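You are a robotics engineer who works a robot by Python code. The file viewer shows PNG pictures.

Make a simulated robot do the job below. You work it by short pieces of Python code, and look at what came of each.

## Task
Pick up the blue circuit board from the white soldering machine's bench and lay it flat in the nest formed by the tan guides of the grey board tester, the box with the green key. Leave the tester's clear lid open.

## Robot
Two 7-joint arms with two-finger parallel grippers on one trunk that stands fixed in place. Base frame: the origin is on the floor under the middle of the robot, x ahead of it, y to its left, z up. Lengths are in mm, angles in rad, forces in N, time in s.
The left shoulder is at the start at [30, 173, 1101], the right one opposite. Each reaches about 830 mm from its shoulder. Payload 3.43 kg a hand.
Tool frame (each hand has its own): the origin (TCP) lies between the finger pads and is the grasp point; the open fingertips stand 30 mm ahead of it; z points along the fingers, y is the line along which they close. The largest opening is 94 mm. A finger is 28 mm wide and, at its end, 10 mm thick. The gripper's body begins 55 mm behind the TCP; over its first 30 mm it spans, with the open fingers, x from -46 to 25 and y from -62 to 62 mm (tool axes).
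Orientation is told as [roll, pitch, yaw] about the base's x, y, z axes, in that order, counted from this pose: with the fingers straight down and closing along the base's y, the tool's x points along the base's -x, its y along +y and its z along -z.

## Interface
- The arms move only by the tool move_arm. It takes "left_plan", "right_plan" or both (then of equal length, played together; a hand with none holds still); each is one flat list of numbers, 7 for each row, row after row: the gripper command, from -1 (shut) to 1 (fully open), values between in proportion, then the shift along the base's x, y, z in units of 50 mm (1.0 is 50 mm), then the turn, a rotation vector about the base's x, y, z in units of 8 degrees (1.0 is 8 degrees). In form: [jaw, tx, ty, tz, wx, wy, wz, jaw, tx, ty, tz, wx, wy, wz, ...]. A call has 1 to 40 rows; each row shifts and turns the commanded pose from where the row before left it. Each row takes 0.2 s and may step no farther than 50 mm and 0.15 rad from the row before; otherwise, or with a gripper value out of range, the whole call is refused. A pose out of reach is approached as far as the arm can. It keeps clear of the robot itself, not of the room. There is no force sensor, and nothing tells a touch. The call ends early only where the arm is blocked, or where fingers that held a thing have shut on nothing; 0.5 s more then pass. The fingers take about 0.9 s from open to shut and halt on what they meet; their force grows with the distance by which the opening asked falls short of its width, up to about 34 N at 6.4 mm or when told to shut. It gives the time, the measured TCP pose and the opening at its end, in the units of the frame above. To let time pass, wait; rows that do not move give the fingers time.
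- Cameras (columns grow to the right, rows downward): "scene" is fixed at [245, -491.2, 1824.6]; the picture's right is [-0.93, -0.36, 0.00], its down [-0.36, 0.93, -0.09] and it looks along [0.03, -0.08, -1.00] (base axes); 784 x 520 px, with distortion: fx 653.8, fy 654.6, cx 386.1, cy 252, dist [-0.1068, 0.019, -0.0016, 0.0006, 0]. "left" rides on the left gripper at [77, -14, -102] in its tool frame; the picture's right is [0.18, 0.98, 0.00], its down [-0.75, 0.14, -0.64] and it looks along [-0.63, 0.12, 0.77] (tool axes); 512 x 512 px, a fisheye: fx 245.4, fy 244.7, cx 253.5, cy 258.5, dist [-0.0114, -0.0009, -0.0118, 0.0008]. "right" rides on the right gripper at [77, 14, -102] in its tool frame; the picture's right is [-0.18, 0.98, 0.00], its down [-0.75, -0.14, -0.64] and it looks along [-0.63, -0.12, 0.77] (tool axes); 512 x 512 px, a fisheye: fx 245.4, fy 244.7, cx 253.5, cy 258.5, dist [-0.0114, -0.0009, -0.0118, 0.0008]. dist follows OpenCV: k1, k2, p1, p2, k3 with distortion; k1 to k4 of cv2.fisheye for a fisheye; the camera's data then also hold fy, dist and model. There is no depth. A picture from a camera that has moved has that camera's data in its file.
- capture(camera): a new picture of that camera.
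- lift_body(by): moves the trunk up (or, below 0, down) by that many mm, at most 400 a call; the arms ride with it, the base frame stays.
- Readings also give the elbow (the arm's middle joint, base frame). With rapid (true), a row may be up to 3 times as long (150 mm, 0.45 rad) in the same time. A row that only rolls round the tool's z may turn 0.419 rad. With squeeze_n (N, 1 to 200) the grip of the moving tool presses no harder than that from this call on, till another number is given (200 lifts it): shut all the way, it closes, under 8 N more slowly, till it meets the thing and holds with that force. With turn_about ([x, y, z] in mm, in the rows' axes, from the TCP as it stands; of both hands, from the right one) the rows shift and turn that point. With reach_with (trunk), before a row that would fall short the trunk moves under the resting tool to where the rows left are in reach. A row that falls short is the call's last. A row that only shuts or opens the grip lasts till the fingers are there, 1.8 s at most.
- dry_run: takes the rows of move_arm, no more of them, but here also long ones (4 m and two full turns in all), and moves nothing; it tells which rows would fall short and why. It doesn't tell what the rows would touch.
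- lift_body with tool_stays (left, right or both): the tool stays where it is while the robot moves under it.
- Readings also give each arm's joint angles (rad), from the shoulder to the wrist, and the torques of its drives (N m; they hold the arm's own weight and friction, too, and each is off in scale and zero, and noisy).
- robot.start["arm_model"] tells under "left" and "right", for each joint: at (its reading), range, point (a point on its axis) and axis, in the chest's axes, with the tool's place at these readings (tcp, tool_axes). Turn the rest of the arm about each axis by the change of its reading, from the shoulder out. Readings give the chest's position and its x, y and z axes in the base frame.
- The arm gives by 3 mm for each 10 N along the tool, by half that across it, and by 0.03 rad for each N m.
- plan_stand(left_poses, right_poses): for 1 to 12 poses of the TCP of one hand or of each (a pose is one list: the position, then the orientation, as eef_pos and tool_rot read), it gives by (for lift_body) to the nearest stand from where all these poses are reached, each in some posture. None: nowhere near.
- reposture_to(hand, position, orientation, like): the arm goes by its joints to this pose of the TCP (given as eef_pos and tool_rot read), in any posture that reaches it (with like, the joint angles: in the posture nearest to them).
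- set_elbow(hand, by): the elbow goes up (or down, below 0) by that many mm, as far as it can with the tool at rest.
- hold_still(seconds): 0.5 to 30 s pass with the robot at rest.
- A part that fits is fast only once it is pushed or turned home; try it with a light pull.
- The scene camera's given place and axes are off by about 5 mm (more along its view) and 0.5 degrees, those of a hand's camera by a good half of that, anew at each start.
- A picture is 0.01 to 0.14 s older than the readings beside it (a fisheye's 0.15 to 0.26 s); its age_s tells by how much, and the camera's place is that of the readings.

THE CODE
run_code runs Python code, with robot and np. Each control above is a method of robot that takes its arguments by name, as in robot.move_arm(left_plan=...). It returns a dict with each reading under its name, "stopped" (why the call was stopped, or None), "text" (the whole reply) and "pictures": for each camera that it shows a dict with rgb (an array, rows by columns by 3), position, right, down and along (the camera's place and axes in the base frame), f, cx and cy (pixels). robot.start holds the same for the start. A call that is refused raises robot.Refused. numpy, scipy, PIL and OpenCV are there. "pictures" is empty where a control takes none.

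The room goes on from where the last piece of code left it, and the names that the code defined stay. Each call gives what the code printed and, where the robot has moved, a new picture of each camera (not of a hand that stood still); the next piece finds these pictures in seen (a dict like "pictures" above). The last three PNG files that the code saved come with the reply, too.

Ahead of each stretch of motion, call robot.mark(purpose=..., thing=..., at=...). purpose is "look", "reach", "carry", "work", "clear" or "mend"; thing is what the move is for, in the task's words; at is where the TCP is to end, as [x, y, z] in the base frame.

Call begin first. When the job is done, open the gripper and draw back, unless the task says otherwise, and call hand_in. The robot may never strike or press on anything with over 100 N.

Request:
begin()

```text
The code runs in /workdir/runs/start0.
t: 0.0
left_eef_pos: [428.0, -34.6, 1025.1]
left_tool_rot: [0.0, -0.001, 0.0]
left_grip_width: 93.9
left_joint angles: [-0.656, 0.667, -0.161, 1.679, -0.243, 0.993, 0.674]
left_joint torques: [-4.54, -12.98, 1.48, -5.78, -0.03, 0.06, 0.03]
left_elbow: [211.2, 127.4, 1364.3]
right_eef_pos: [37.6, -544.4, 1001.2]
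right_tool_rot: [0.001, 0.002, 0.001]
right_grip_width: 93.8
right_joint angles: [1.401, -0.017, -0.143, 2.039, -0.016, 0.771, -1.536]
right_joint torques: [-0.72, -8.99, -0.85, -3.02, 0.32, -0.17, 0.13]
right_elbow: [29.4, -312.8, 1394.4]
trunk travel left (down, up): [-217.0, 193.0]
chest position: [0.1, 0.8, 1101.0]
chest axes: [[1.0, 0.0, 0.0], [0.0, 1.0, 0.0], [0.0, 0.0, 1.0]]
at 0 s; pictures: scene, right, left
```

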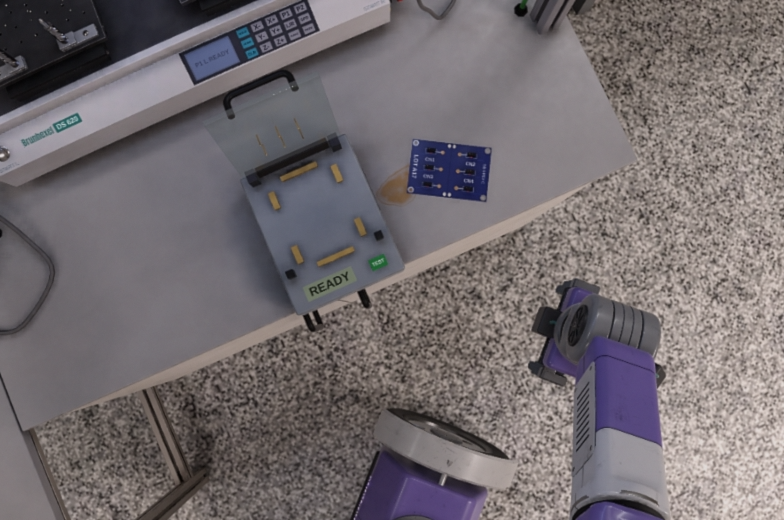

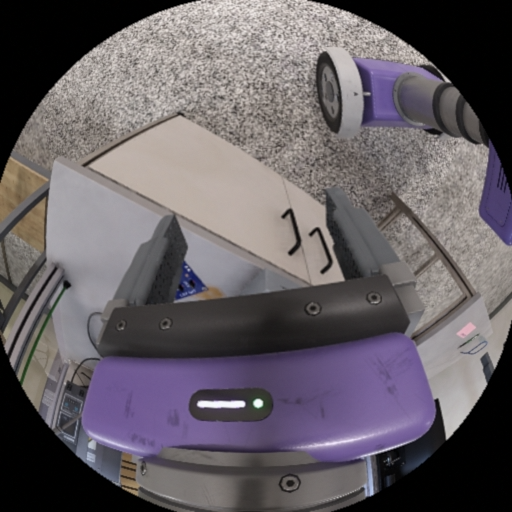

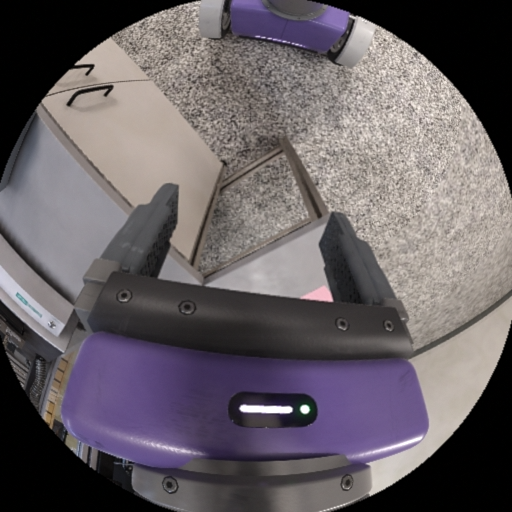

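```python
import cv2, os, json
from PIL import Image
S=robot.start
print(S.keys())
for k,p in S['pictures'].items():
    print(k,{a:b for a,b in p.items() if a!='rgb'})
print(S['arm_model'])
print(os.listdir('.'))
sc=S['pictures']['scene']
im=Image.fromarray(sc['rgb'])
im.crop((190,50,420,340)).resize((1150,1450),Image.LANCZOS).save('a.png')
im.crop((380,115,520,225)).resize((1400,1100),Image.LANCZOS).save('b.png')
Image.fromarray(S['pictures']['right']['rgb']).resize((1280,1280),Image.LANCZOS).save('c.png')
```

```text
dict_keys(['stopped', 'text', 't', 'left_eef_pos', 'left_tool_rot', 'left_grip_width', 'left_joint angles', 'left_joint torques', 'left_elbow', 'right_eef_pos', 'right_tool_rot', 'right_grip_width', 'right_joint angles', 'right_joint torques', 'right_elbow', 'trunk travel left (down, up)', 'chest position', 'chest axes', 'pictures', 'arm_model'])
scene {'position': array([ 245. , -491.2, 1824.6]), 'right': array([-0.9324, -0.3613,  0.    ]), 'down': array([-0.3599,  0.9288, -0.0878]), 'along': array([ 0.0317, -0.0818, -0.9961]), 'f': 653.8, 'cx': 386.1, 'cy': 252.0, 'fy': 654.6, 'dist': array([-0.1068,  0.019 , -0.0016,  0.0006,  0.    ]), 'model': 'radial', 'age_s': 0.107}
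right {'position': array([ -39.1, -530.4, 1101.1]), 'right': array([1.835e-01, 9.830e-01, 4.000e-04]), 'down': array([ 0.7538, -0.1409,  0.6418]), 'along': array([ 0.6309, -0.1174, -0.7669]), 'f': 245.4, 'cx': 253.5, 'cy': 258.5, 'fy': 244.7, 'dist': array([-0.0114, -0.0009, -0.0118,  0.0008]), 'model': 'fisheye', 'age_s': 0.18}
left {'position': array([ 351.7,  -48.4, 1127.9]), 'right': array([-1.822e-01,  9.832e-01,  4.000e-04]), 'down': array([0.7547, 0.1396, 0.641 ]), 'along': array([ 0.6302,  0.1171, -0.7675]), 'f': 245.4, 'cx': 253.5, 'cy': 258.5, 'fy': 244.7, 'dist': array([-0.0114, -0.0009, -0.0118,  0.0008]), 'model': 'fisheye', 'age_s': 0.226}
{'left': {'at': [-0.65659, 0.66741, -0.16005, 1.67831, -0.24295, 0.99397, 0.6744], 'range': [[-2.25147, 2.25147], [-1.46608, 2.05949], [-2.56563, 2.56563], [0.03491, 2.56563], [-2.86234, 2.86234], [-2.00713, 2.00713], [-3.00197, 3.00197]], 'point': [[30.0, 119.2, -148.5], [30.0, 173.4, 0.0], [77.4, 165.2, 83.9], [213.3, 126.8, 263.5], [295.7, 71.9, 240.4], [428.2, -34.0, 130.1], [428.2, -34.0, 60.1]], 'axis': [[0.0, 0.3429, 0.9394], [0.6105, 0.744, -0.2716], [-0.4903, 0.0856, -0.8674], [0.5035, 0.8401, -0.2017], [-0.6547, 0.5233, 0.5454], [0.6244, 0.7811, 0.0], [0.0, 0.0, 1.0]], 'slides': [False, False, False, False, False, False, False], 'tcp': [428.2, -34.0, -74.9], 'tool_axes': [[-1.0, 0.0, 0.0], [0.0, 1.0, 0.0], [0.0, 0.0, -1.0]]}, 'right': {'at': [1.40132, -0.0171, -0.14312, 2.03785, -0.01623, 0.77074, -1.53502], 'range': [[-2.25147, 2.25147], [-1.46608, 2.05949], [-2.56563, 2.56563], [0.03491, 2.56563], [-2.86234, 2.86234], [-2.00713, 2.00713], [-3.00197, 3.00197]], 'point': [[30.0, -119.2, -148.5], [30.0, -173.4, 0.0], [29.7, -205.1, 91.4], [30.0, -312.4, 293.1], [32.7, -404.2, 249.5], [37.7, -545.1, 104.3], [37.7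, -545.1, 34.3]], 'axis': [[0.0, 0.3429, -0.9394], [0.9857, 0.1585, 0.0579], [-0.0029, -0.327, 0.945], [0.9997, 0.024, 0.0113], [0.0248, -0.6962, -0.7174], [0.9994, 0.0356, 0.0], [0.0, 0.0, -1.0]], 'slides': [False, False, False, False, False, False, False], 'tcp': [37.7, -545.1, -100.7], 'tool_axes': [[-1.0, 0.0001, 0.0], [0.0001, 1.0, 0.0], [0.0, 0.0, -1.0]]}}
['now.json', '.link', '.new', '.mark', '.shown', 'printed.txt', 'pics']
at 0 s; pictures: a.png, b.png, c.png
```

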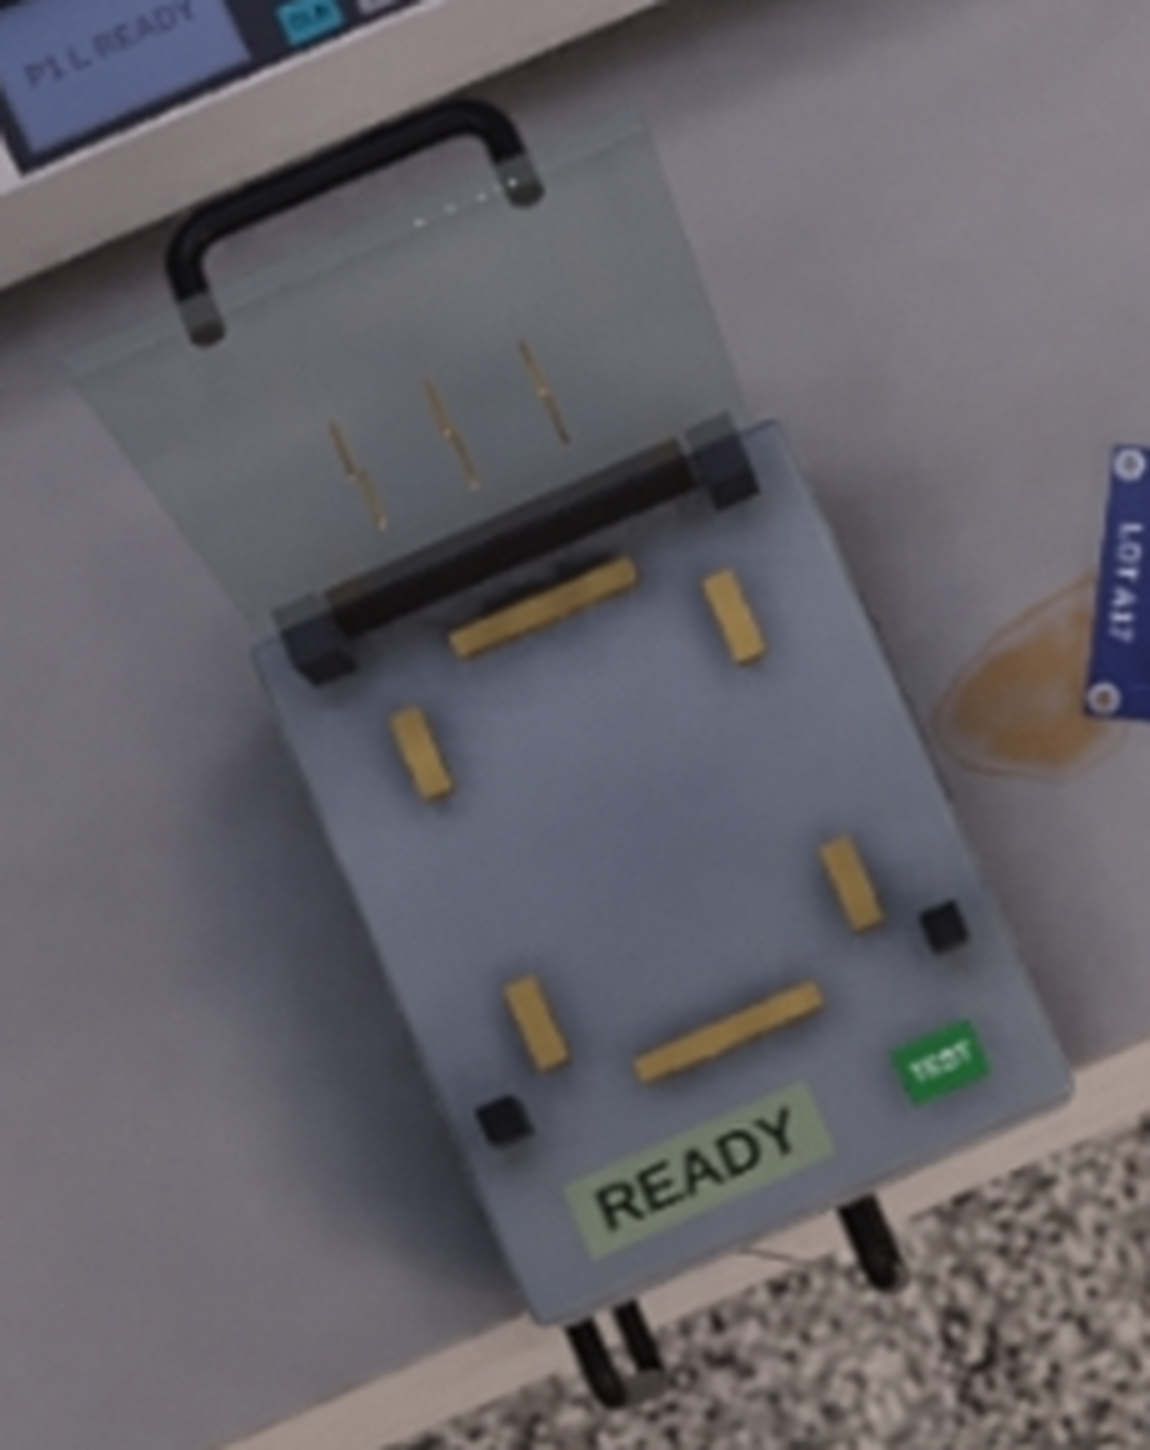

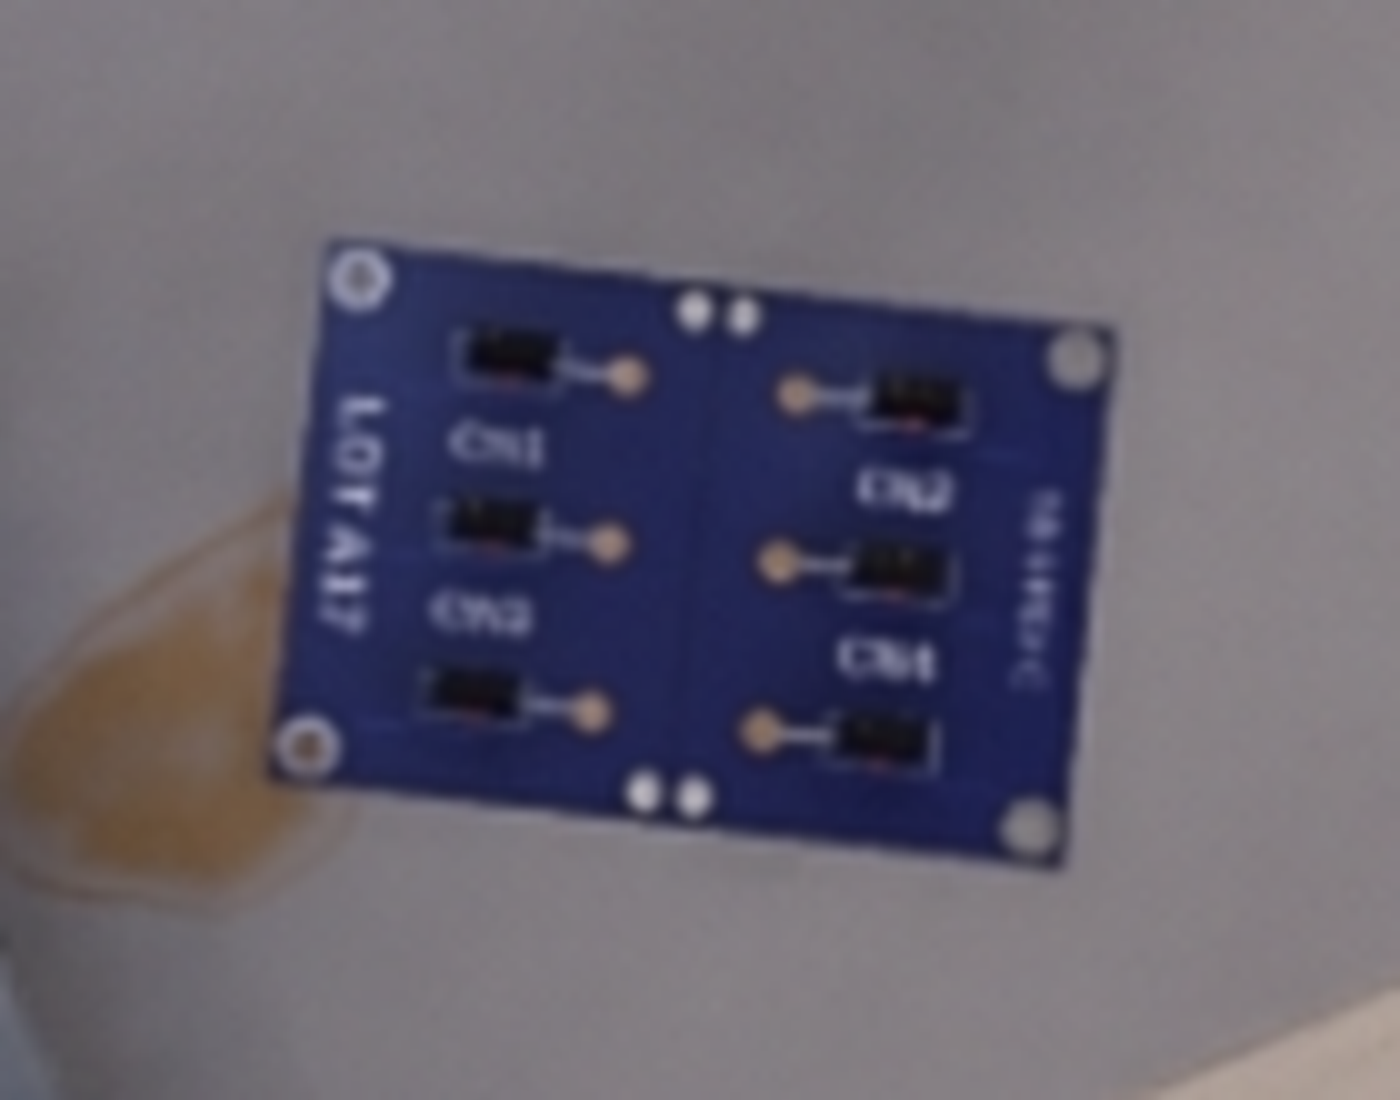

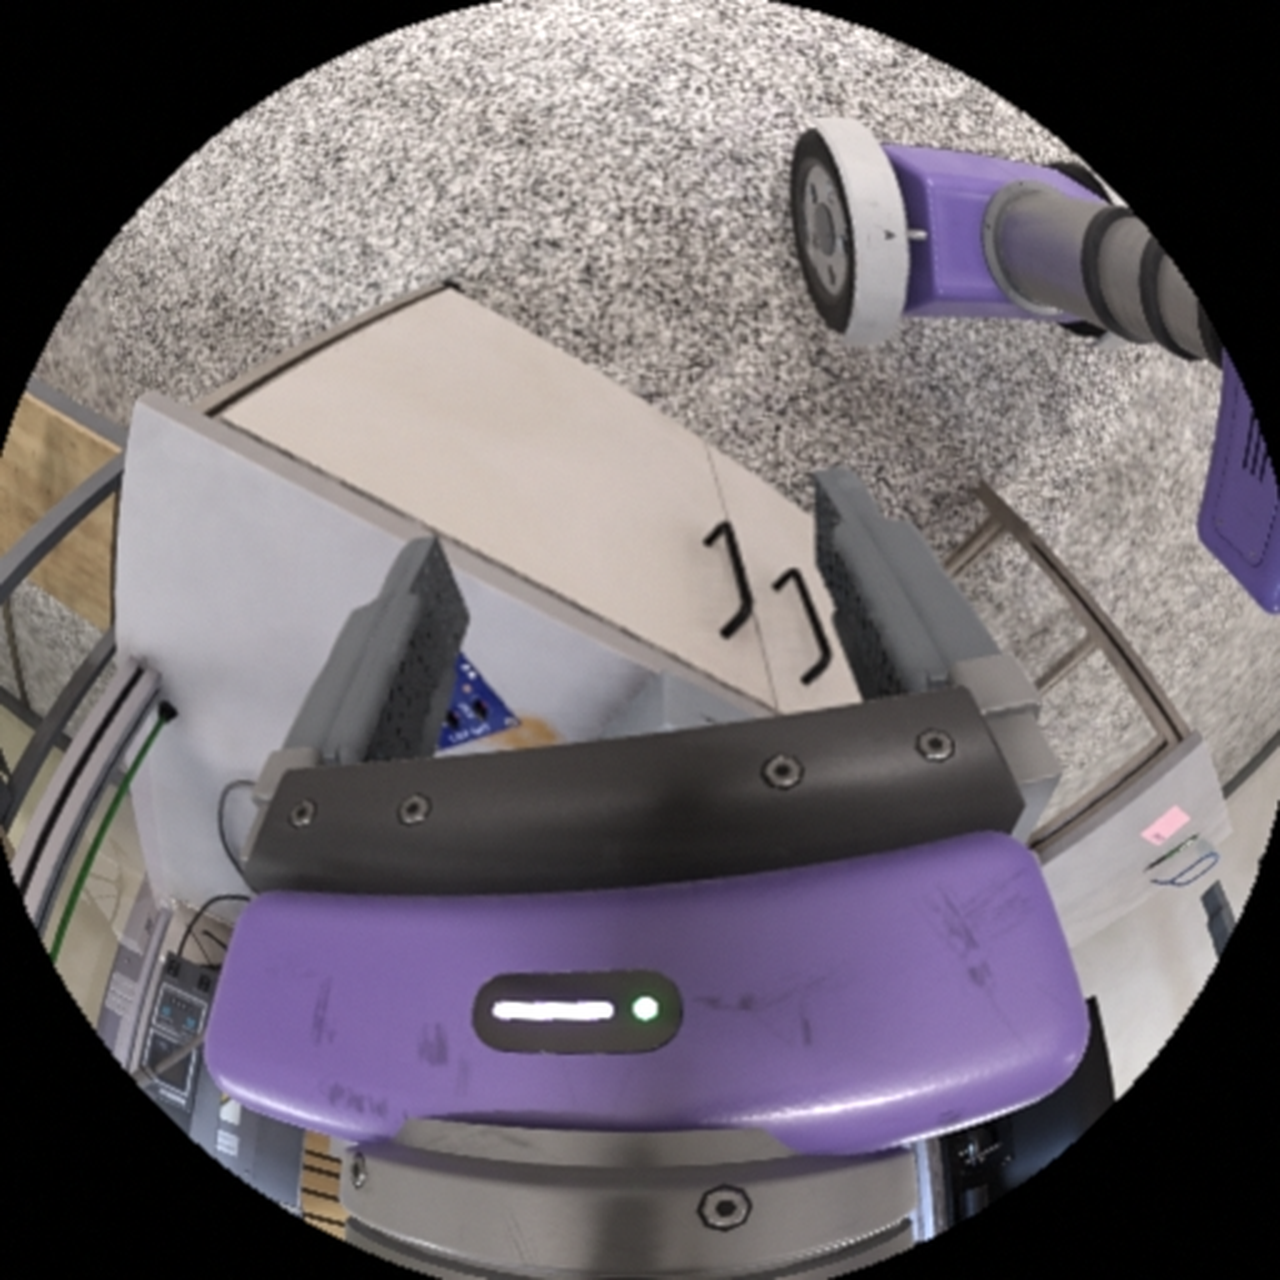

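```python
from scipy.spatial.transform import Rotation as Rot
from scipy.optimize import least_squares
def Kof(p): return np.array([[p['f'],0,p['cx']],[0,p['fy'],p['cy']],[0,0,1.]])
def Rof(p): return np.array([p['right'],p['down'],p['along']]).T
def ray(p,uv):
    uv=np.array(uv,float).reshape(-1,1,2)
    if p['model']=='fisheye': n=cv2.fisheye.undistortPoints(uv,Kof(p),np.array(p['dist'],float))
    else: n=cv2.undistortPoints(uv,Kof(p),np.array(p['dist'],float))
    n=n.reshape(-1,2); d=np.c_[n,np.ones(len(n))]@Rof(p).T
    return d/np.linalg.norm(d,axis=1,keepdims=True)
def proj(p,X):
    X=np.array(X,float).reshape(-1,3); c=(X-p['position'])@Rof(p)
    if p['model']=='fisheye':
        r=np.hypot(c[:,0],c[:,1]); th=np.arctan2(r,c[:,2]); k=p['dist']
        td=th*(1+k[0]*th**2+k[1]*th**4+k[2]*th**6+k[3]*th**8)
        return np.c_[p['f']*td*c[:,0]/r+p['cx'],p['fy']*td*c[:,1]/r+p['cy']]
    return cv2.projectPoints(c,np.zeros(3),np.zeros(3),Kof(p),np.array(p['dist'],float))[0].reshape(-1,2)
def onz(p,uv,z):
    d=ray(p,uv); return p['position']+d*((z-p['position'][2])/d[:,2:3])
def tri(obs):
    A=np.zeros((3,3));b=np.zeros(3)
    for p,uv in obs:
        d=ray(p,uv)[0];M=np.eye(3)-np.outer(d,d);A+=M;b+=M@p['position']
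    X=np.linalg.solve(A,b)
    return X,[np.round(proj(p,X)[0]-uv,1) for p,uv in obs]
def crop(p,box,s,name,pts=None):
    a=p['rgb'] if isinstance(p,dict) else p
    im=np.array(Image.fromarray(a).crop(box).resize(((box[2]-box[0])*s,(box[3]-box[1])*s),Image.BICUBIC))
    if pts is not None:
        for u,v in pts:
            cv2.drawMarker(im,(int(round((u+.5-box[0])*s)),int(round((v+.5-box[1])*s))),(255,0,0),cv2.MARKER_CROSS,12,1)
    Image.fromarray(im).save(name)
np.set_printoptions(precision=2,suppress=True)
r0=S['pictures']['right'];l0=S['pictures']['left']
crop(r0,(160,240,300,320),10,'a.png')
crop(r0,(30,130,130,200),10,'b.png')
crop(l0,(0,60,340,340),4,'c.png')
print(tri([(sc,(380+30.7-.5,115+74.5-.5)),(r0,(511/2.5-.5,720/2.5-.5))]))
print(tri([(sc,(636,161)),(r0,(136/2.5-.5,402/2.5-.5))]))
```

```text
(array([ 278.69, -686.56,  780.9 ]), [array([ 0.1, -0.1]), array([ 0.2, -0. ])])
(array([ -48.53, -863.38,  785.46]), [array([-1.4,  0.1]), array([-0.9, -0.6])])
at 0 s; pictures: a.png, b.png, c.png
```

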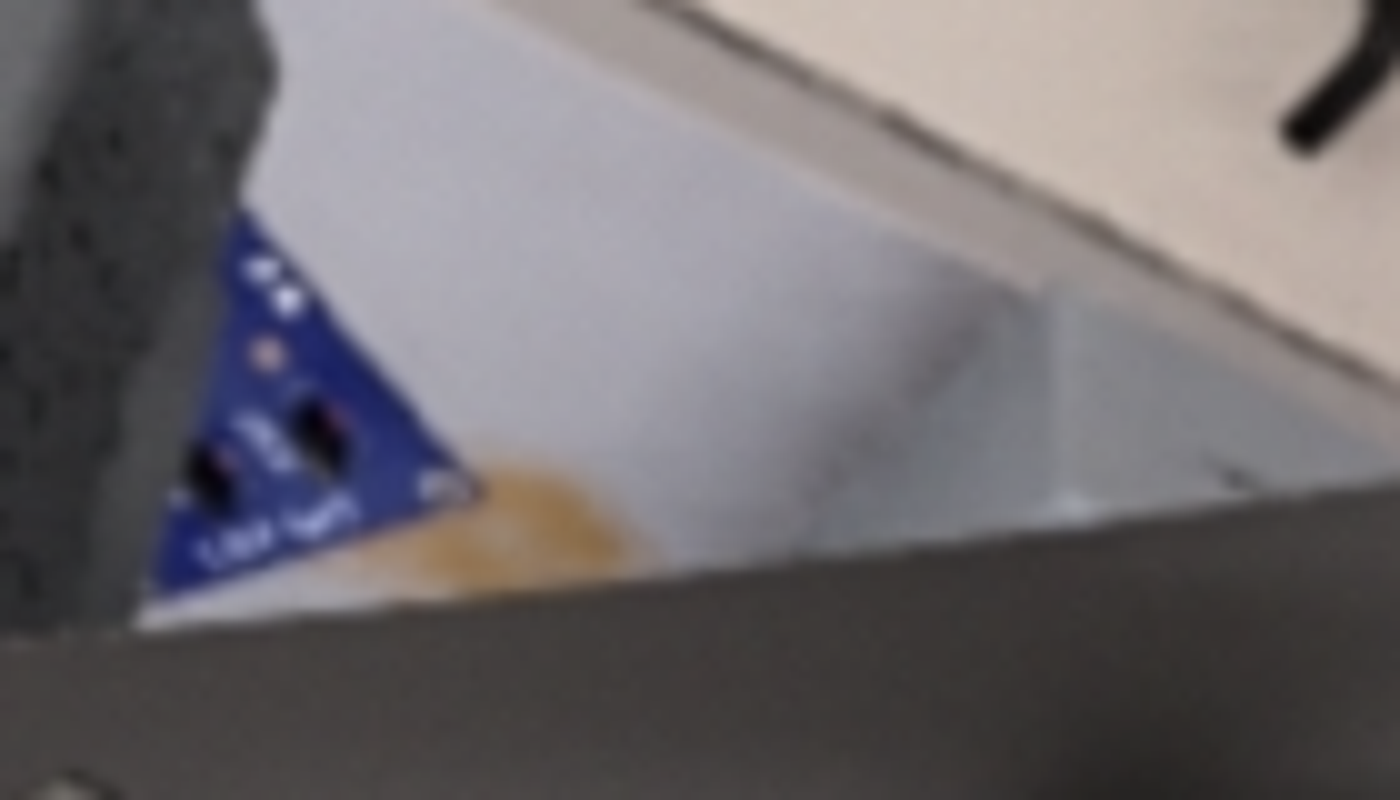

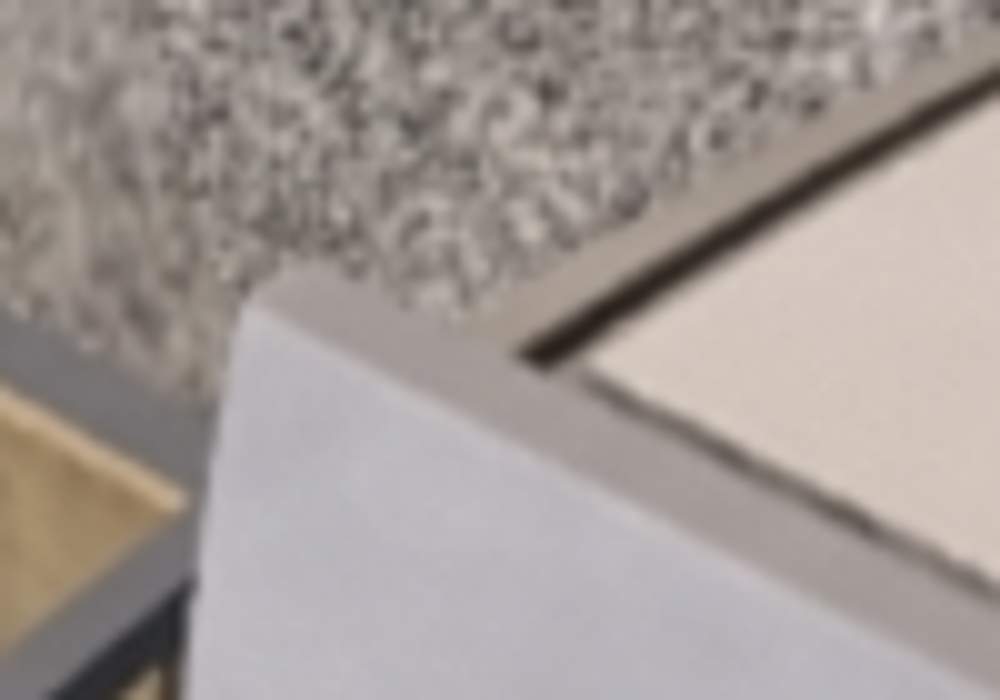

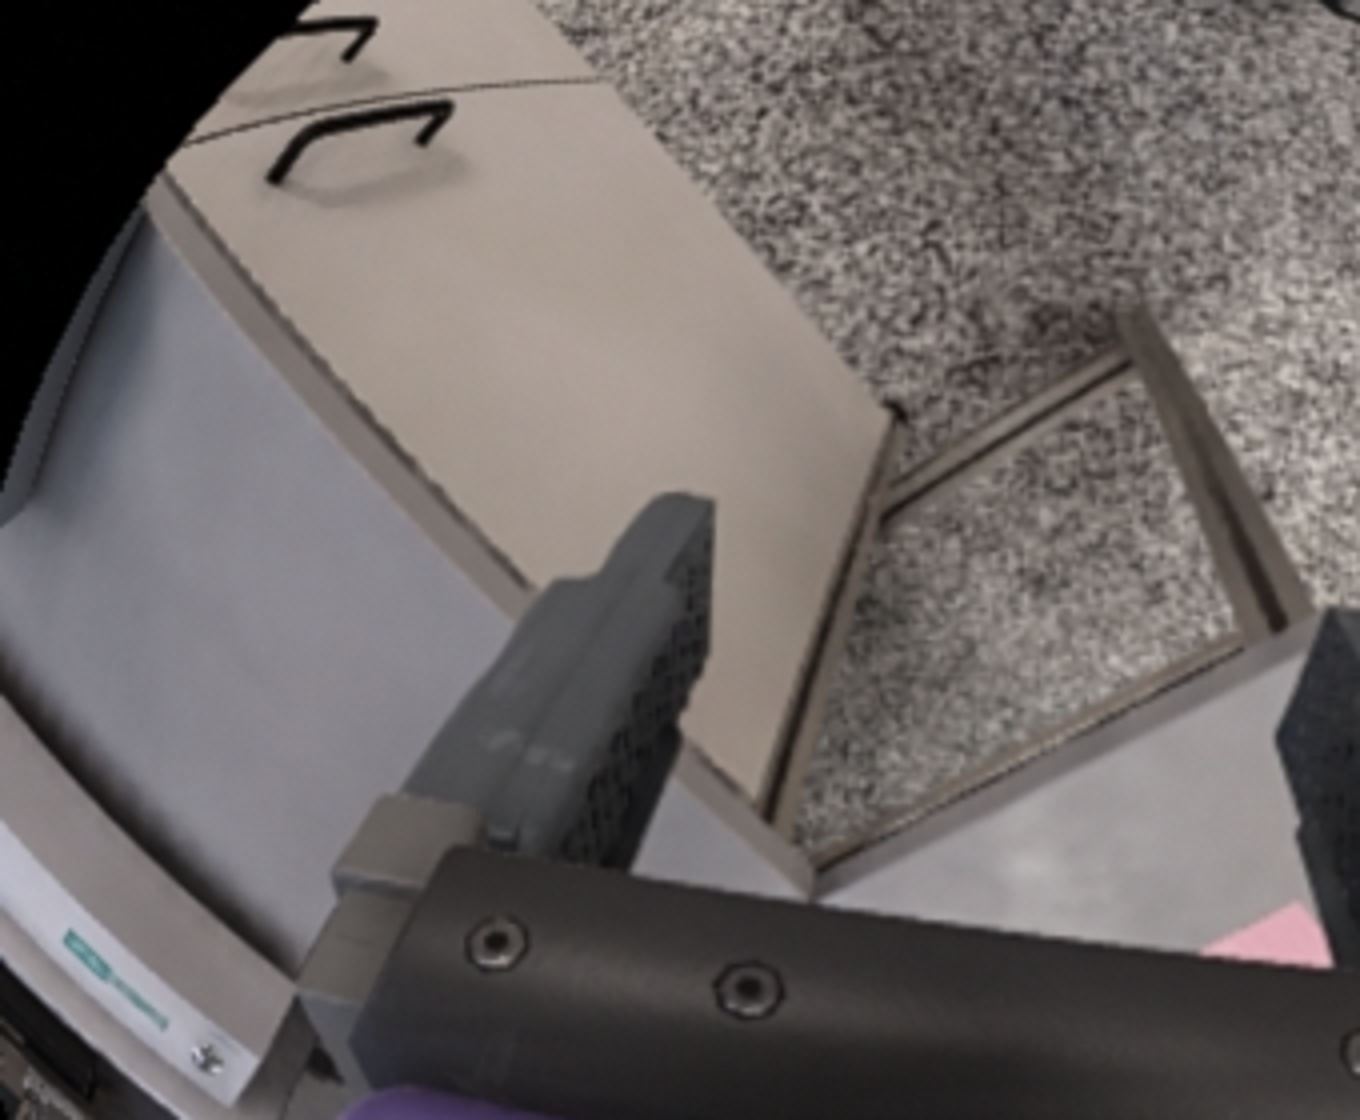

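```python
def B(u,v): return (380+u/10-.5,115+v/10-.5)
def A(u,v): return (190+u/5-.5,50+v/5-.5)
bc=onz(sc,[B(326,238),B(1119,324),B(1064,870),B(268,781)],782)
print(bc, bc.mean(0))
for i in range(4):
    d=bc[(i+1)%4]-bc[i]; print(np.linalg.norm(d),np.degrees(np.arctan2(d[1],d[0])))
# tester top corner
print(tri([(sc,A(1075,1095)),(r0,(160+107-.5,240+51-.5))]))
print('bottom corner',onz(r0,[(160+104.5-.5,240+28.5-.5)],781))
for z in (830,845,860):
    g=onz(sc,[A(543,608),A(728,1032),A(421,754),A(535,1023),A(733,615),A(852,884)],z)
    print(z,g,g.mean(0))
    d=g[0]-g[1];print(np.linalg.norm(d),np.degrees(np.arctan2(d[1],d[0])), np.linalg.norm(g[2]-g[4]),np.linalg.norm(g[3]-g[5]),np.linalg.norm(g[2]-g[3]))
    print(onz(sc,[A(252,650),A(778,420),A(1078,1098),A(540,1330)],z))
```

```text
[[ 305.81 -765.38  782.  ]
 [ 180.09 -799.14  782.  ]
 [ 157.35 -711.35  782.  ]
 [ 282.51 -678.26  782.  ]] [ 231.44 -738.53  782.  ]
130.1730867412205 -164.96683559958421
90.69268851997512 104.52189392753
129.46327996384048 14.806090048884386
90.17604463438164 -75.02938760447877
(array([ 241.35, -560.35,  842.43]), [array([ 0.5, -1. ]), array([ 1.1, -0.2])])
bottom corner [[ 249.13 -565.25  781.  ]]
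830 [[ 449.17 -640.73  830.  ]
 [ 347.13 -539.15  830.  ]
 [ 467.36 -584.74  830.  ]
 [ 403.32 -520.31  830.  ]
 [ 393.3  -659.85  830.  ]
 [ 328.37 -595.19  830.  ]] [ 398.11 -589.99  830.  ]
143.98161583107205 -44.87203719184492 105.48251491268087 105.9473254363797 90.84037335787883
[[ 529.07 -595.99  830.  ]
 [ 403.04 -722.27  830.  ]
 [ 240.21 -558.97  830.  ]
 [ 367.22 -433.99  830.  ]]
845 [[ 446.09 -638.48  845.  ]
 [ 345.59 -538.43  845.  ]
 [ 464.   -583.33  845.  ]
 [ 400.93 -519.87  845.  ]
 [ 391.07 -657.31  845.  ]
 [ 327.11 -593.62  845.  ]] [ 395.8 -588.5  845. ]
141.81016576323967 -44.87203719184493 103.89168671673255 104.34948722851159 89.47036973796314
[[ 524.78 -594.41  845.  ]
 [ 400.66 -718.79  845.  ]
 [ 240.28 -557.95  845.  ]
 [ 365.38 -434.85  845.  ]]
860 [[ 443.01 -636.22  860.  ]
 [ 344.05 -537.7   860.  ]
 [ 460.65 -581.91  860.  ]
 [ 398.54 -519.43  860.  ]
 [ 388.83 -654.77  860.  ]
 [ 325.86 -592.05  860.  ]] [ 393.49 -587.01  860.  ]
139.6387156954073 -44.87203719184493 102.30085852078417 102.75164902064328 88.10036611804746
[[ 520.5  -592.83  860.  ]
 [ 398.27 -715.3   860.  ]
 [ 240.36 -556.93  860.  ]
 [ 363.54 -435.71  860.  ]]
at 0 s; pictures: none, as the robot has not moved
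```

```python
R0=np.diag([-1.,1,-1])
def Rtool(rpy): return Rot.from_euler('xyz',rpy).as_matrix()@R0
def rows(dp,drv,n,jaw,ease=True):
    t=np.linspace(0,1,n+1); s=(3*t**2-2*t**3) if ease else t
    out=[]
    for w in np.diff(s):
        out+=[jaw]+list(np.array(dp)*w/50)+list(np.degrees(np.array(drv))*w/8)
    return [float(x) for x in out]
p0=np.array(S['right_eef_pos'])
pl=rows(np.array([231,-738.5,900])-p0,[0,0,np.radians(15)],10,1)+rows([0,0,-89],[0,0,0],4,1)+rows([0,0,110],[0,0,0],4,1)+rows([165,150,0],[0,0,np.radians(-60)],12,1)+rows([0,0,-48],[0,0,0],4,1)
print(robot.dry_run(right_plan=pl)['text'])
def toolcam(p,pos,rpy):
    R=Rtool(rpy); q=dict(p); q['position']=R.T@(p['position']-pos)
    for k in('right','down','along'): q[k]=R.T@p[k]
    return q
tc=toolcam(r0,p0,S['right_tool_rot'])
print(tc['position'],Rof(tc).T.round(4).tolist())
P=[[x,y,z] for x in(-14,14) for y in(-47,47) for z in(30,0)]
print(proj(tc,P))
crop(r0,(130,200,210,310),12,'a.png',proj(tc,P))
crop(r0,(310,175,390,285),12,'b.png',proj(tc,P))
```

```text
every row is in reach
[ 76.89  14.18 -99.73] [[-0.1845, 0.9828, 0.0002], [-0.7524, -0.141, -0.6434], [-0.6323, -0.1188, 0.7655]]
[[190.21 249.08]
 [180.63 280.02]
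 [329.21 228.14]
 [341.95 257.74]
 [175.92 214.58]
 [161.86 242.99]
 [328.34 189.14]
 [343.83 214.39]]
at 0 s; pictures: scene, a.png, b.png
```

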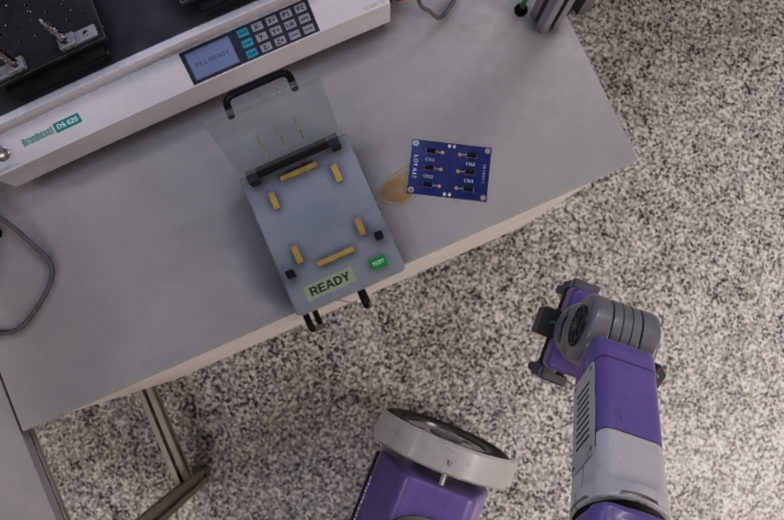

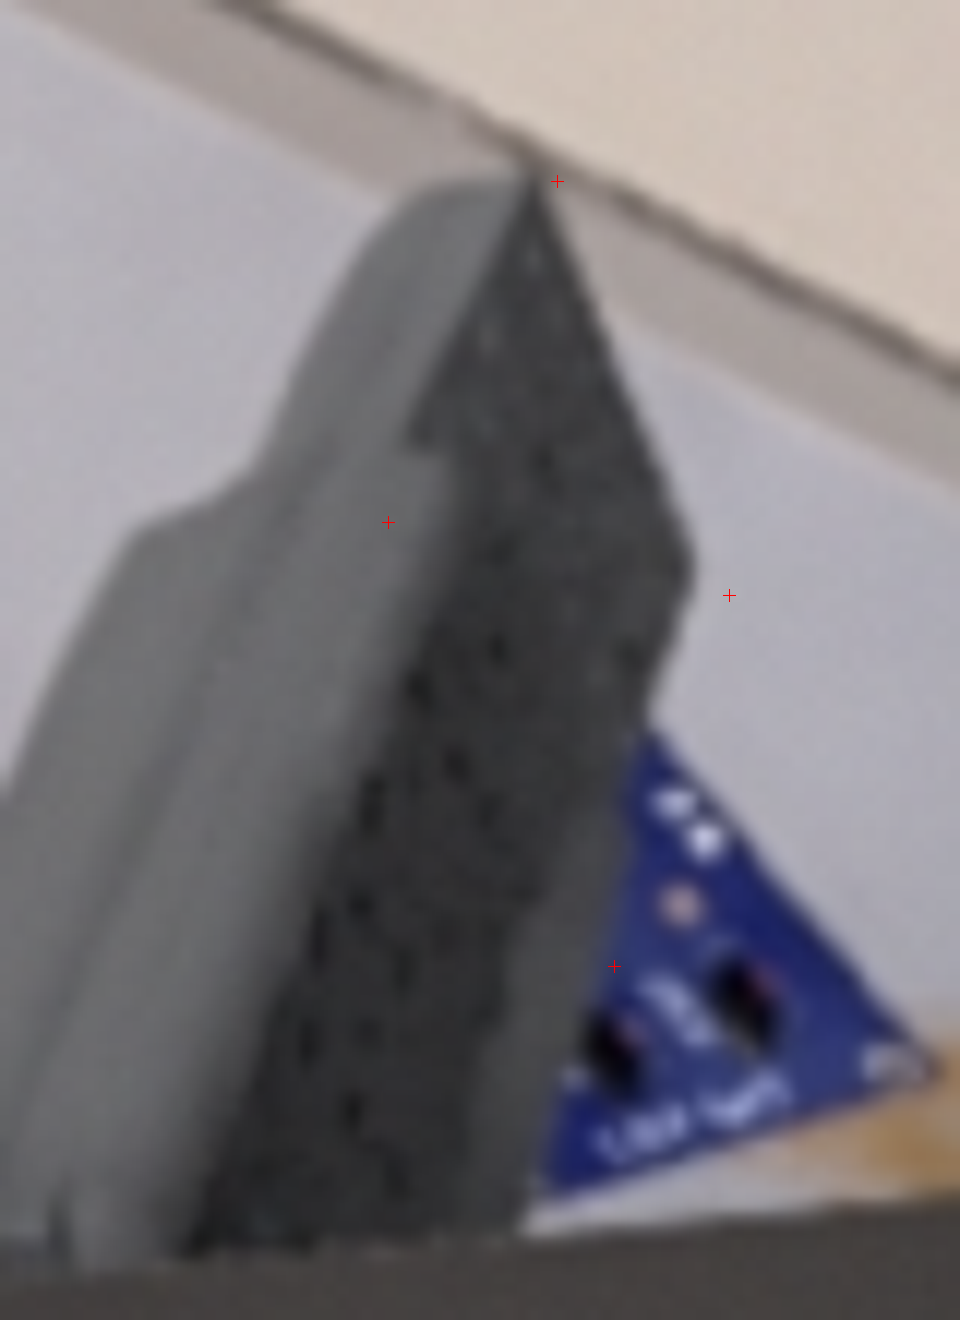

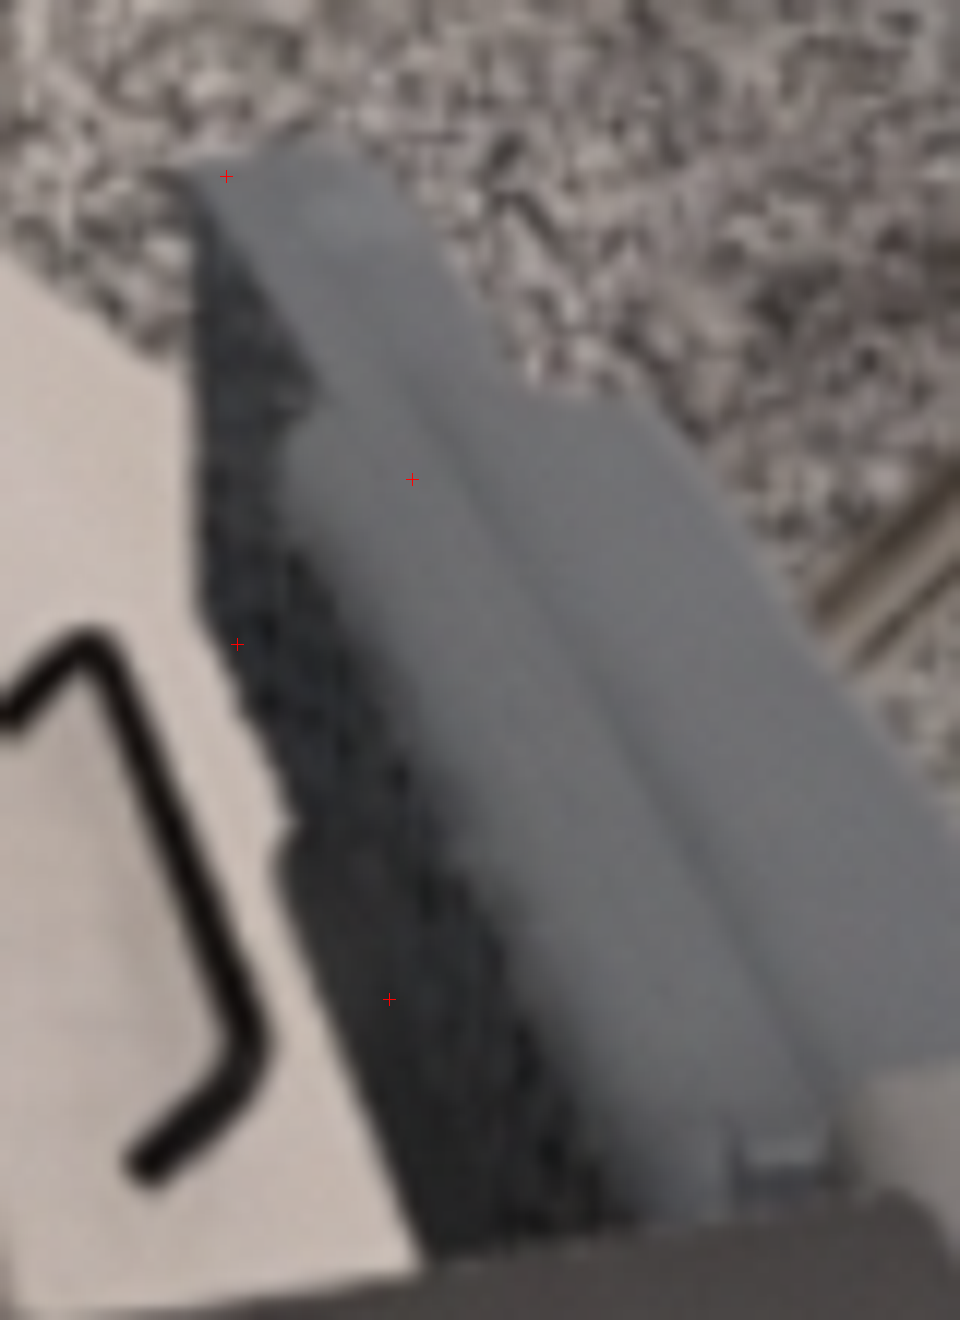

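```python
robot.mark(purpose="reach",thing="blue circuit board",at=[231,-738.5,811])
cmd=np.array([231,-738.5,915.]); cmdyaw=np.radians(14.9)
r=robot.move_arm(right_plan=rows(cmd-p0,[0,0,cmdyaw],10,1))
print(r['text'])
LOG=[dict(pos=p0,rpy=np.array(S['right_tool_rot']),pic=r0,r=S)]
def snap(r):
    c=robot.capture(camera='right'); p=c['pictures']['right']
    e=dict(pos=np.array(r['right_eef_pos']),rpy=np.array(r['right_tool_rot']),pic=p,r=r); LOG.append(e)
    t=toolcam(p,e['pos'],e['rpy']); print(t['position'],Rof(t).T.round(4).tolist())
    return p
r1=snap(r)
crop(r1,(100,60,440,330),4,'a.png')
```

```text
t: 2.5
left_eef_pos: [428.1, -34.6, 1025.2]
left_tool_rot: [0.0, -0.001, 0.0]
left_grip_width: 93.9
left_joint angles: [-0.656, 0.667, -0.161, 1.679, -0.243, 0.993, 0.674]
left_joint torques: [-4.56, -12.63, 1.36, -5.79, -0.01, 0.11, 0.03]
left_elbow: [211.2, 127.4, 1364.3]
right_eef_pos: [230.5, -737.7, 913.4]
right_tool_rot: [0.0, -0.001, 0.263]
right_grip_width: 93.8
right_joint angles: [1.19, 0.829, -0.037, 0.796, -0.101, 1.19, -1.452]
right_joint torques: [-2.89, -15.95, -0.46, -3.97, 0.37, -0.08, 0.19]
right_elbow: [125.2, -468.3, 1196.2]
right joints allow a turn about the tool's z of: [4.712, -1.745]
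trunk travel left (down, up): [-217.0, 193.0]
chest position: [0.2, 0.7, 1101.0]
chest axes: [[1.0, 0.0, 0.0], [0.0, 1.0, 0.0], [0.0, 0.0, 1.0]]
[  77.4    13.31 -103.58] [[-0.1815, 0.9833, -0.0021], [-0.7554, -0.1409, -0.6399], [-0.6297, -0.1144, 0.7684]]
at 2 s; pictures: scene, right, a.png
```

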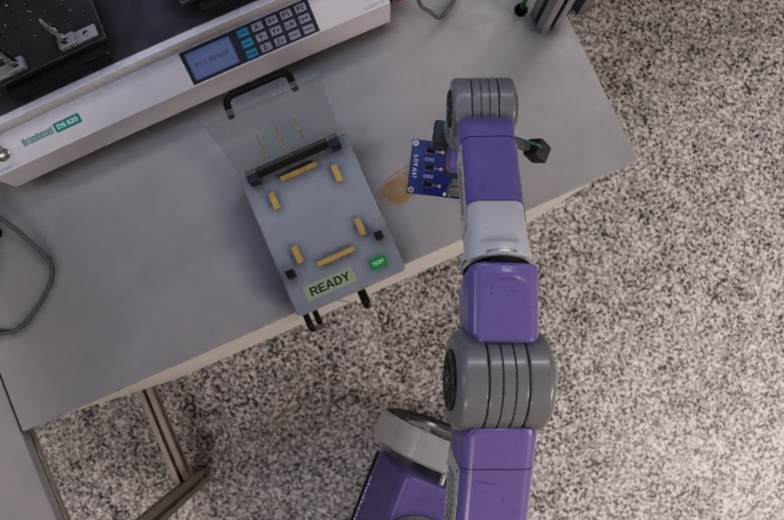

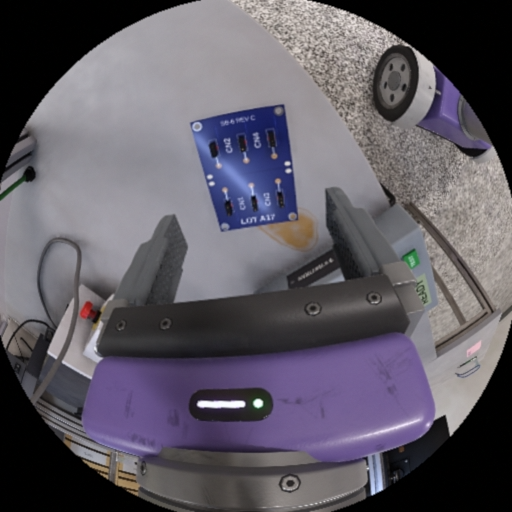

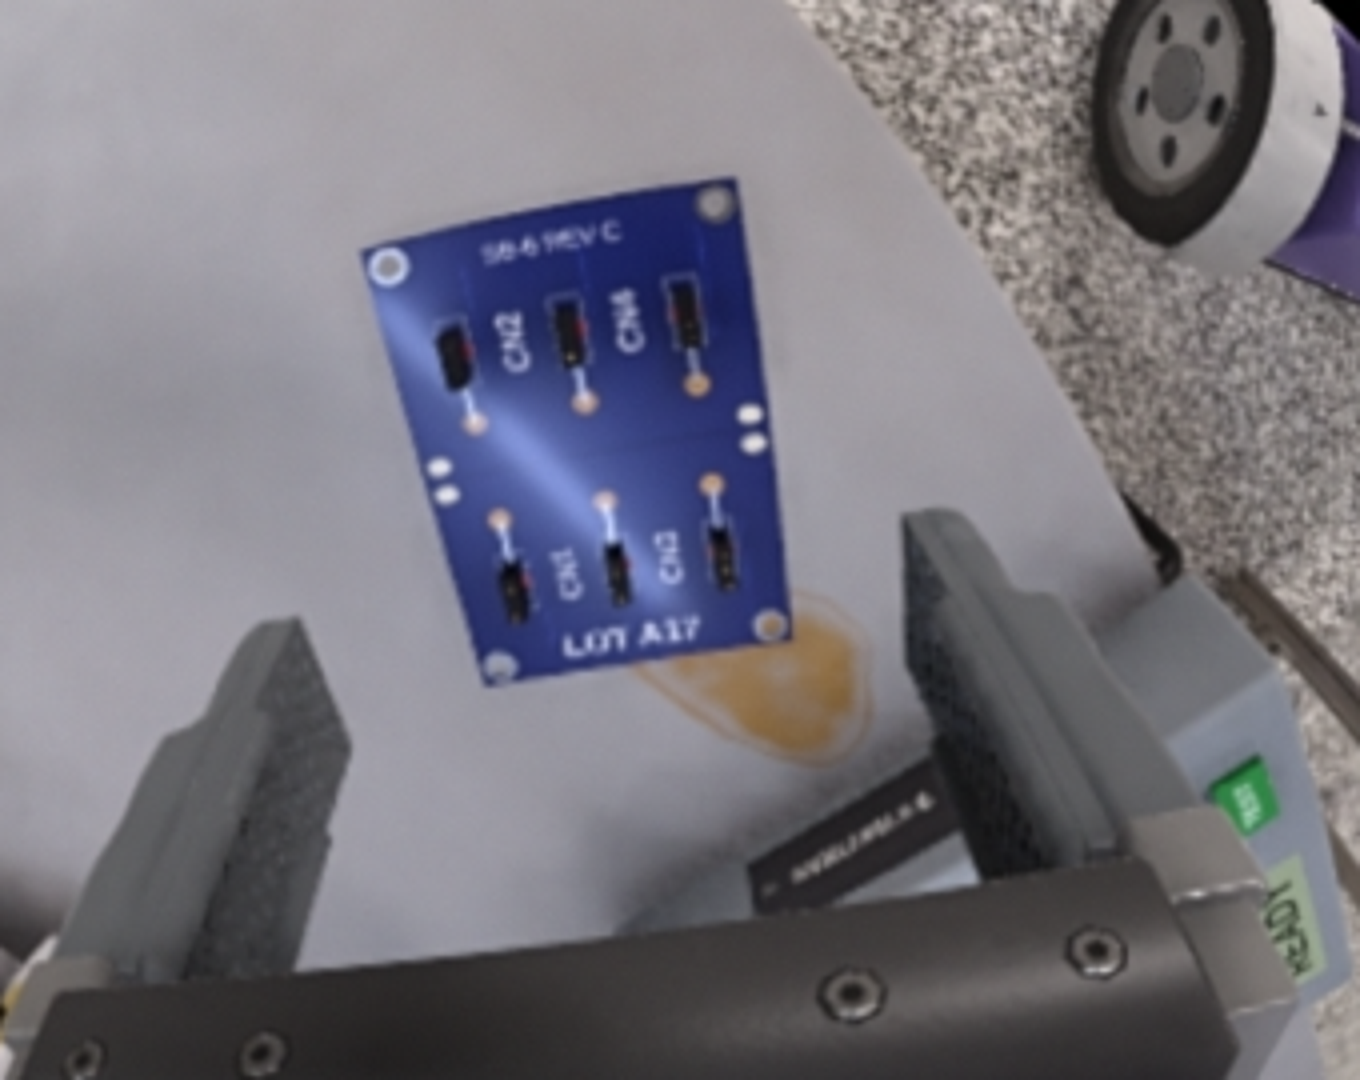

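```python
from scipy.ndimage import map_coordinates
def avgcap(cam='right',n=6):
    ps=[robot.capture(camera=cam)['pictures'][cam] for _ in range(n)]
    p=dict(ps[0]); p['f32']=np.mean([q['rgb'].astype(float) for q in ps],0); p['rgb']=p['f32'].round().astype(np.uint8); return p
r1=avgcap(); LOG[-1]['pic']=r1
def samp(img,uv): return np.stack([map_coordinates(img[...,c],[uv[:,1],uv[:,0]],order=1) for c in range(3)],1)
def edgepts(p,Xa,Xb,n=30,w=3.0,t0=.1,t1=.9,minc=25,img=None):
    img=p.get('f32',p['rgb'].astype(float)) if img is None else img
    Xa=np.array(Xa,float);Xb=np.array(Xb,float);out=[]
    for t in np.linspace(t0,t1,n):
        u=proj(p,[Xa+(Xb-Xa)*t,Xa+(Xb-Xa)*(t+.01)]);d=u[1]-u[0];d/=np.linalg.norm(d);nn=np.array([-d[1],d[0]])
        s=np.arange(-w-1.5,w+1.51,.1);c=samp(img,u[0]+s[:,None]*nn)
        g=np.linalg.norm(c[10:]-c[:-10],axis=1);sg=s[5:-5];g[np.abs(sg)>w]=0;s0=sg[g.argmax()]
        for it in range(2):
            s=np.arange(-2,2.01,.1)+s0;c=samp(img,u[0]+s[:,None]*nn);a=c[:3].mean(0);b=c[-3:].mean(0)
            f=(c-a)@(b-a)/max((b-a)@(b-a),1e-6); s0=s0+np.clip((0.5-f.mean())*4.1,-1,1)
        if np.linalg.norm(b-a)>minc: out.append(u[0]+s0*nn)
    return np.array(out).reshape(-1,2)
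def rect(L,W): return np.array([[-L/2,-W/2,0],[L/2,-W/2,0],[L/2,W/2,0],[-L/2,W/2,0]])
def lineres(p,uv,Xa,Xb):
    n=np.cross(Xa-p['position'],Xb-p['position']);n/=np.linalg.norm(n);return ray(p,uv)@n*p['f']
def C(u,v): return (100+u/4-.5,60+v/4-.5)
cn=[C(360,249),C(485,688),C(793,639),C(737,177)]
cw=onz(r1,cn,782);print(cw,cw.mean(0))
E1=[edgepts(r1,cw[i],cw[(i+1)%4],t0=.15,t1=.85) for i in range(4)]
def fitboard(p,E,x0,W=90):
    def f(x):
        c=rect(x[6],W)@Rot.from_euler('xyz',x[3:6]).as_matrix().T+x[:3]
        return np.concatenate([lineres(p,E[i],c[i],c[(i+1)%4]) for i in range(4) if len(E[i])])
    s=least_squares(f,x0,loss='soft_l1',f_scale=.2);return s.x,np.std(s.fun)
x,e=fitboard(r1,E1,[231,-738,782,0,0,.26,130]);print(x[:3],np.degrees(x[3:6]),x[6],e)
for a,b in zip(cn,[B(1119,324),B(326,238),B(268,781),B(1064,870)]): print(tri([(r1,a),(sc,b)]))
print(tri([(r1,C(770,626)),(r0,(160+44.7-.5,240+48.5-.5))]))
print(tri([(r1,C(712,484)),(r0,(160+26.7-.5,240+35.3-.5))]))
print('key',tri([(r1,C(1246,803)),(sc,A(940,1062))]))
print('corner',tri([(r1,C(1277,668)),(sc,A(1075,1095)),(r0,(160+107-.5,240+51-.5))]))
crop(r1,(130,200,210,310),12,'a.png')
crop(r1,(310,175,390,285),12,'b.png')
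crop(r1,(180,95,310,240),9,'c.png',np.vstack(E1))
```

```text
[[ 185.5  -801.87  782.  ]
 [ 310.01 -769.54  782.  ]
 [ 286.42 -683.88  782.  ]
 [ 163.16 -716.09  782.  ]] [ 236.27 -742.85  782.  ]
[ 237.97 -742.78  778.18] [-0.18  0.76 14.73] 130.38680940984884 0.5295088343554945
(array([ 181.88, -794.69,  803.71]), [array([ 2.2, -0.6]), array([ 0.2, -1.2])])
(array([ 306.19, -766.75,  786.15]), [array([ 2.1, -0.6]), array([ 0.2, -1.5])])
(array([ 284.68, -681.14,  780.81]), [array([ 2.5, -1.6]), array([-0.6, -1.9])])
(array([ 160.14, -714.  ,  775.59]), [array([ 1.8, -3.1]), array([-1.6, -1.4])])
(array([ 286.54, -689.65,  774.86]), [array([-0.1, -0.3]), array([0.1, 0.1])])
(array([ 244.5 , -711.99,  776.24]), [array([-0.1, -0.1]), array([0.1, 0. ])])
key (array([ 285.87, -555.28,  839.03]), [array([ 2.1, -2. ]), array([-1.3, -1.8])])
corner (array([ 245.34, -562.32,  835.58]), [array([ 3.4, -0.7]), array([-1.7, -2.9]), array([ 0.1, -1.5])])
at 2 s; pictures: a.png, b.png, c.png
```

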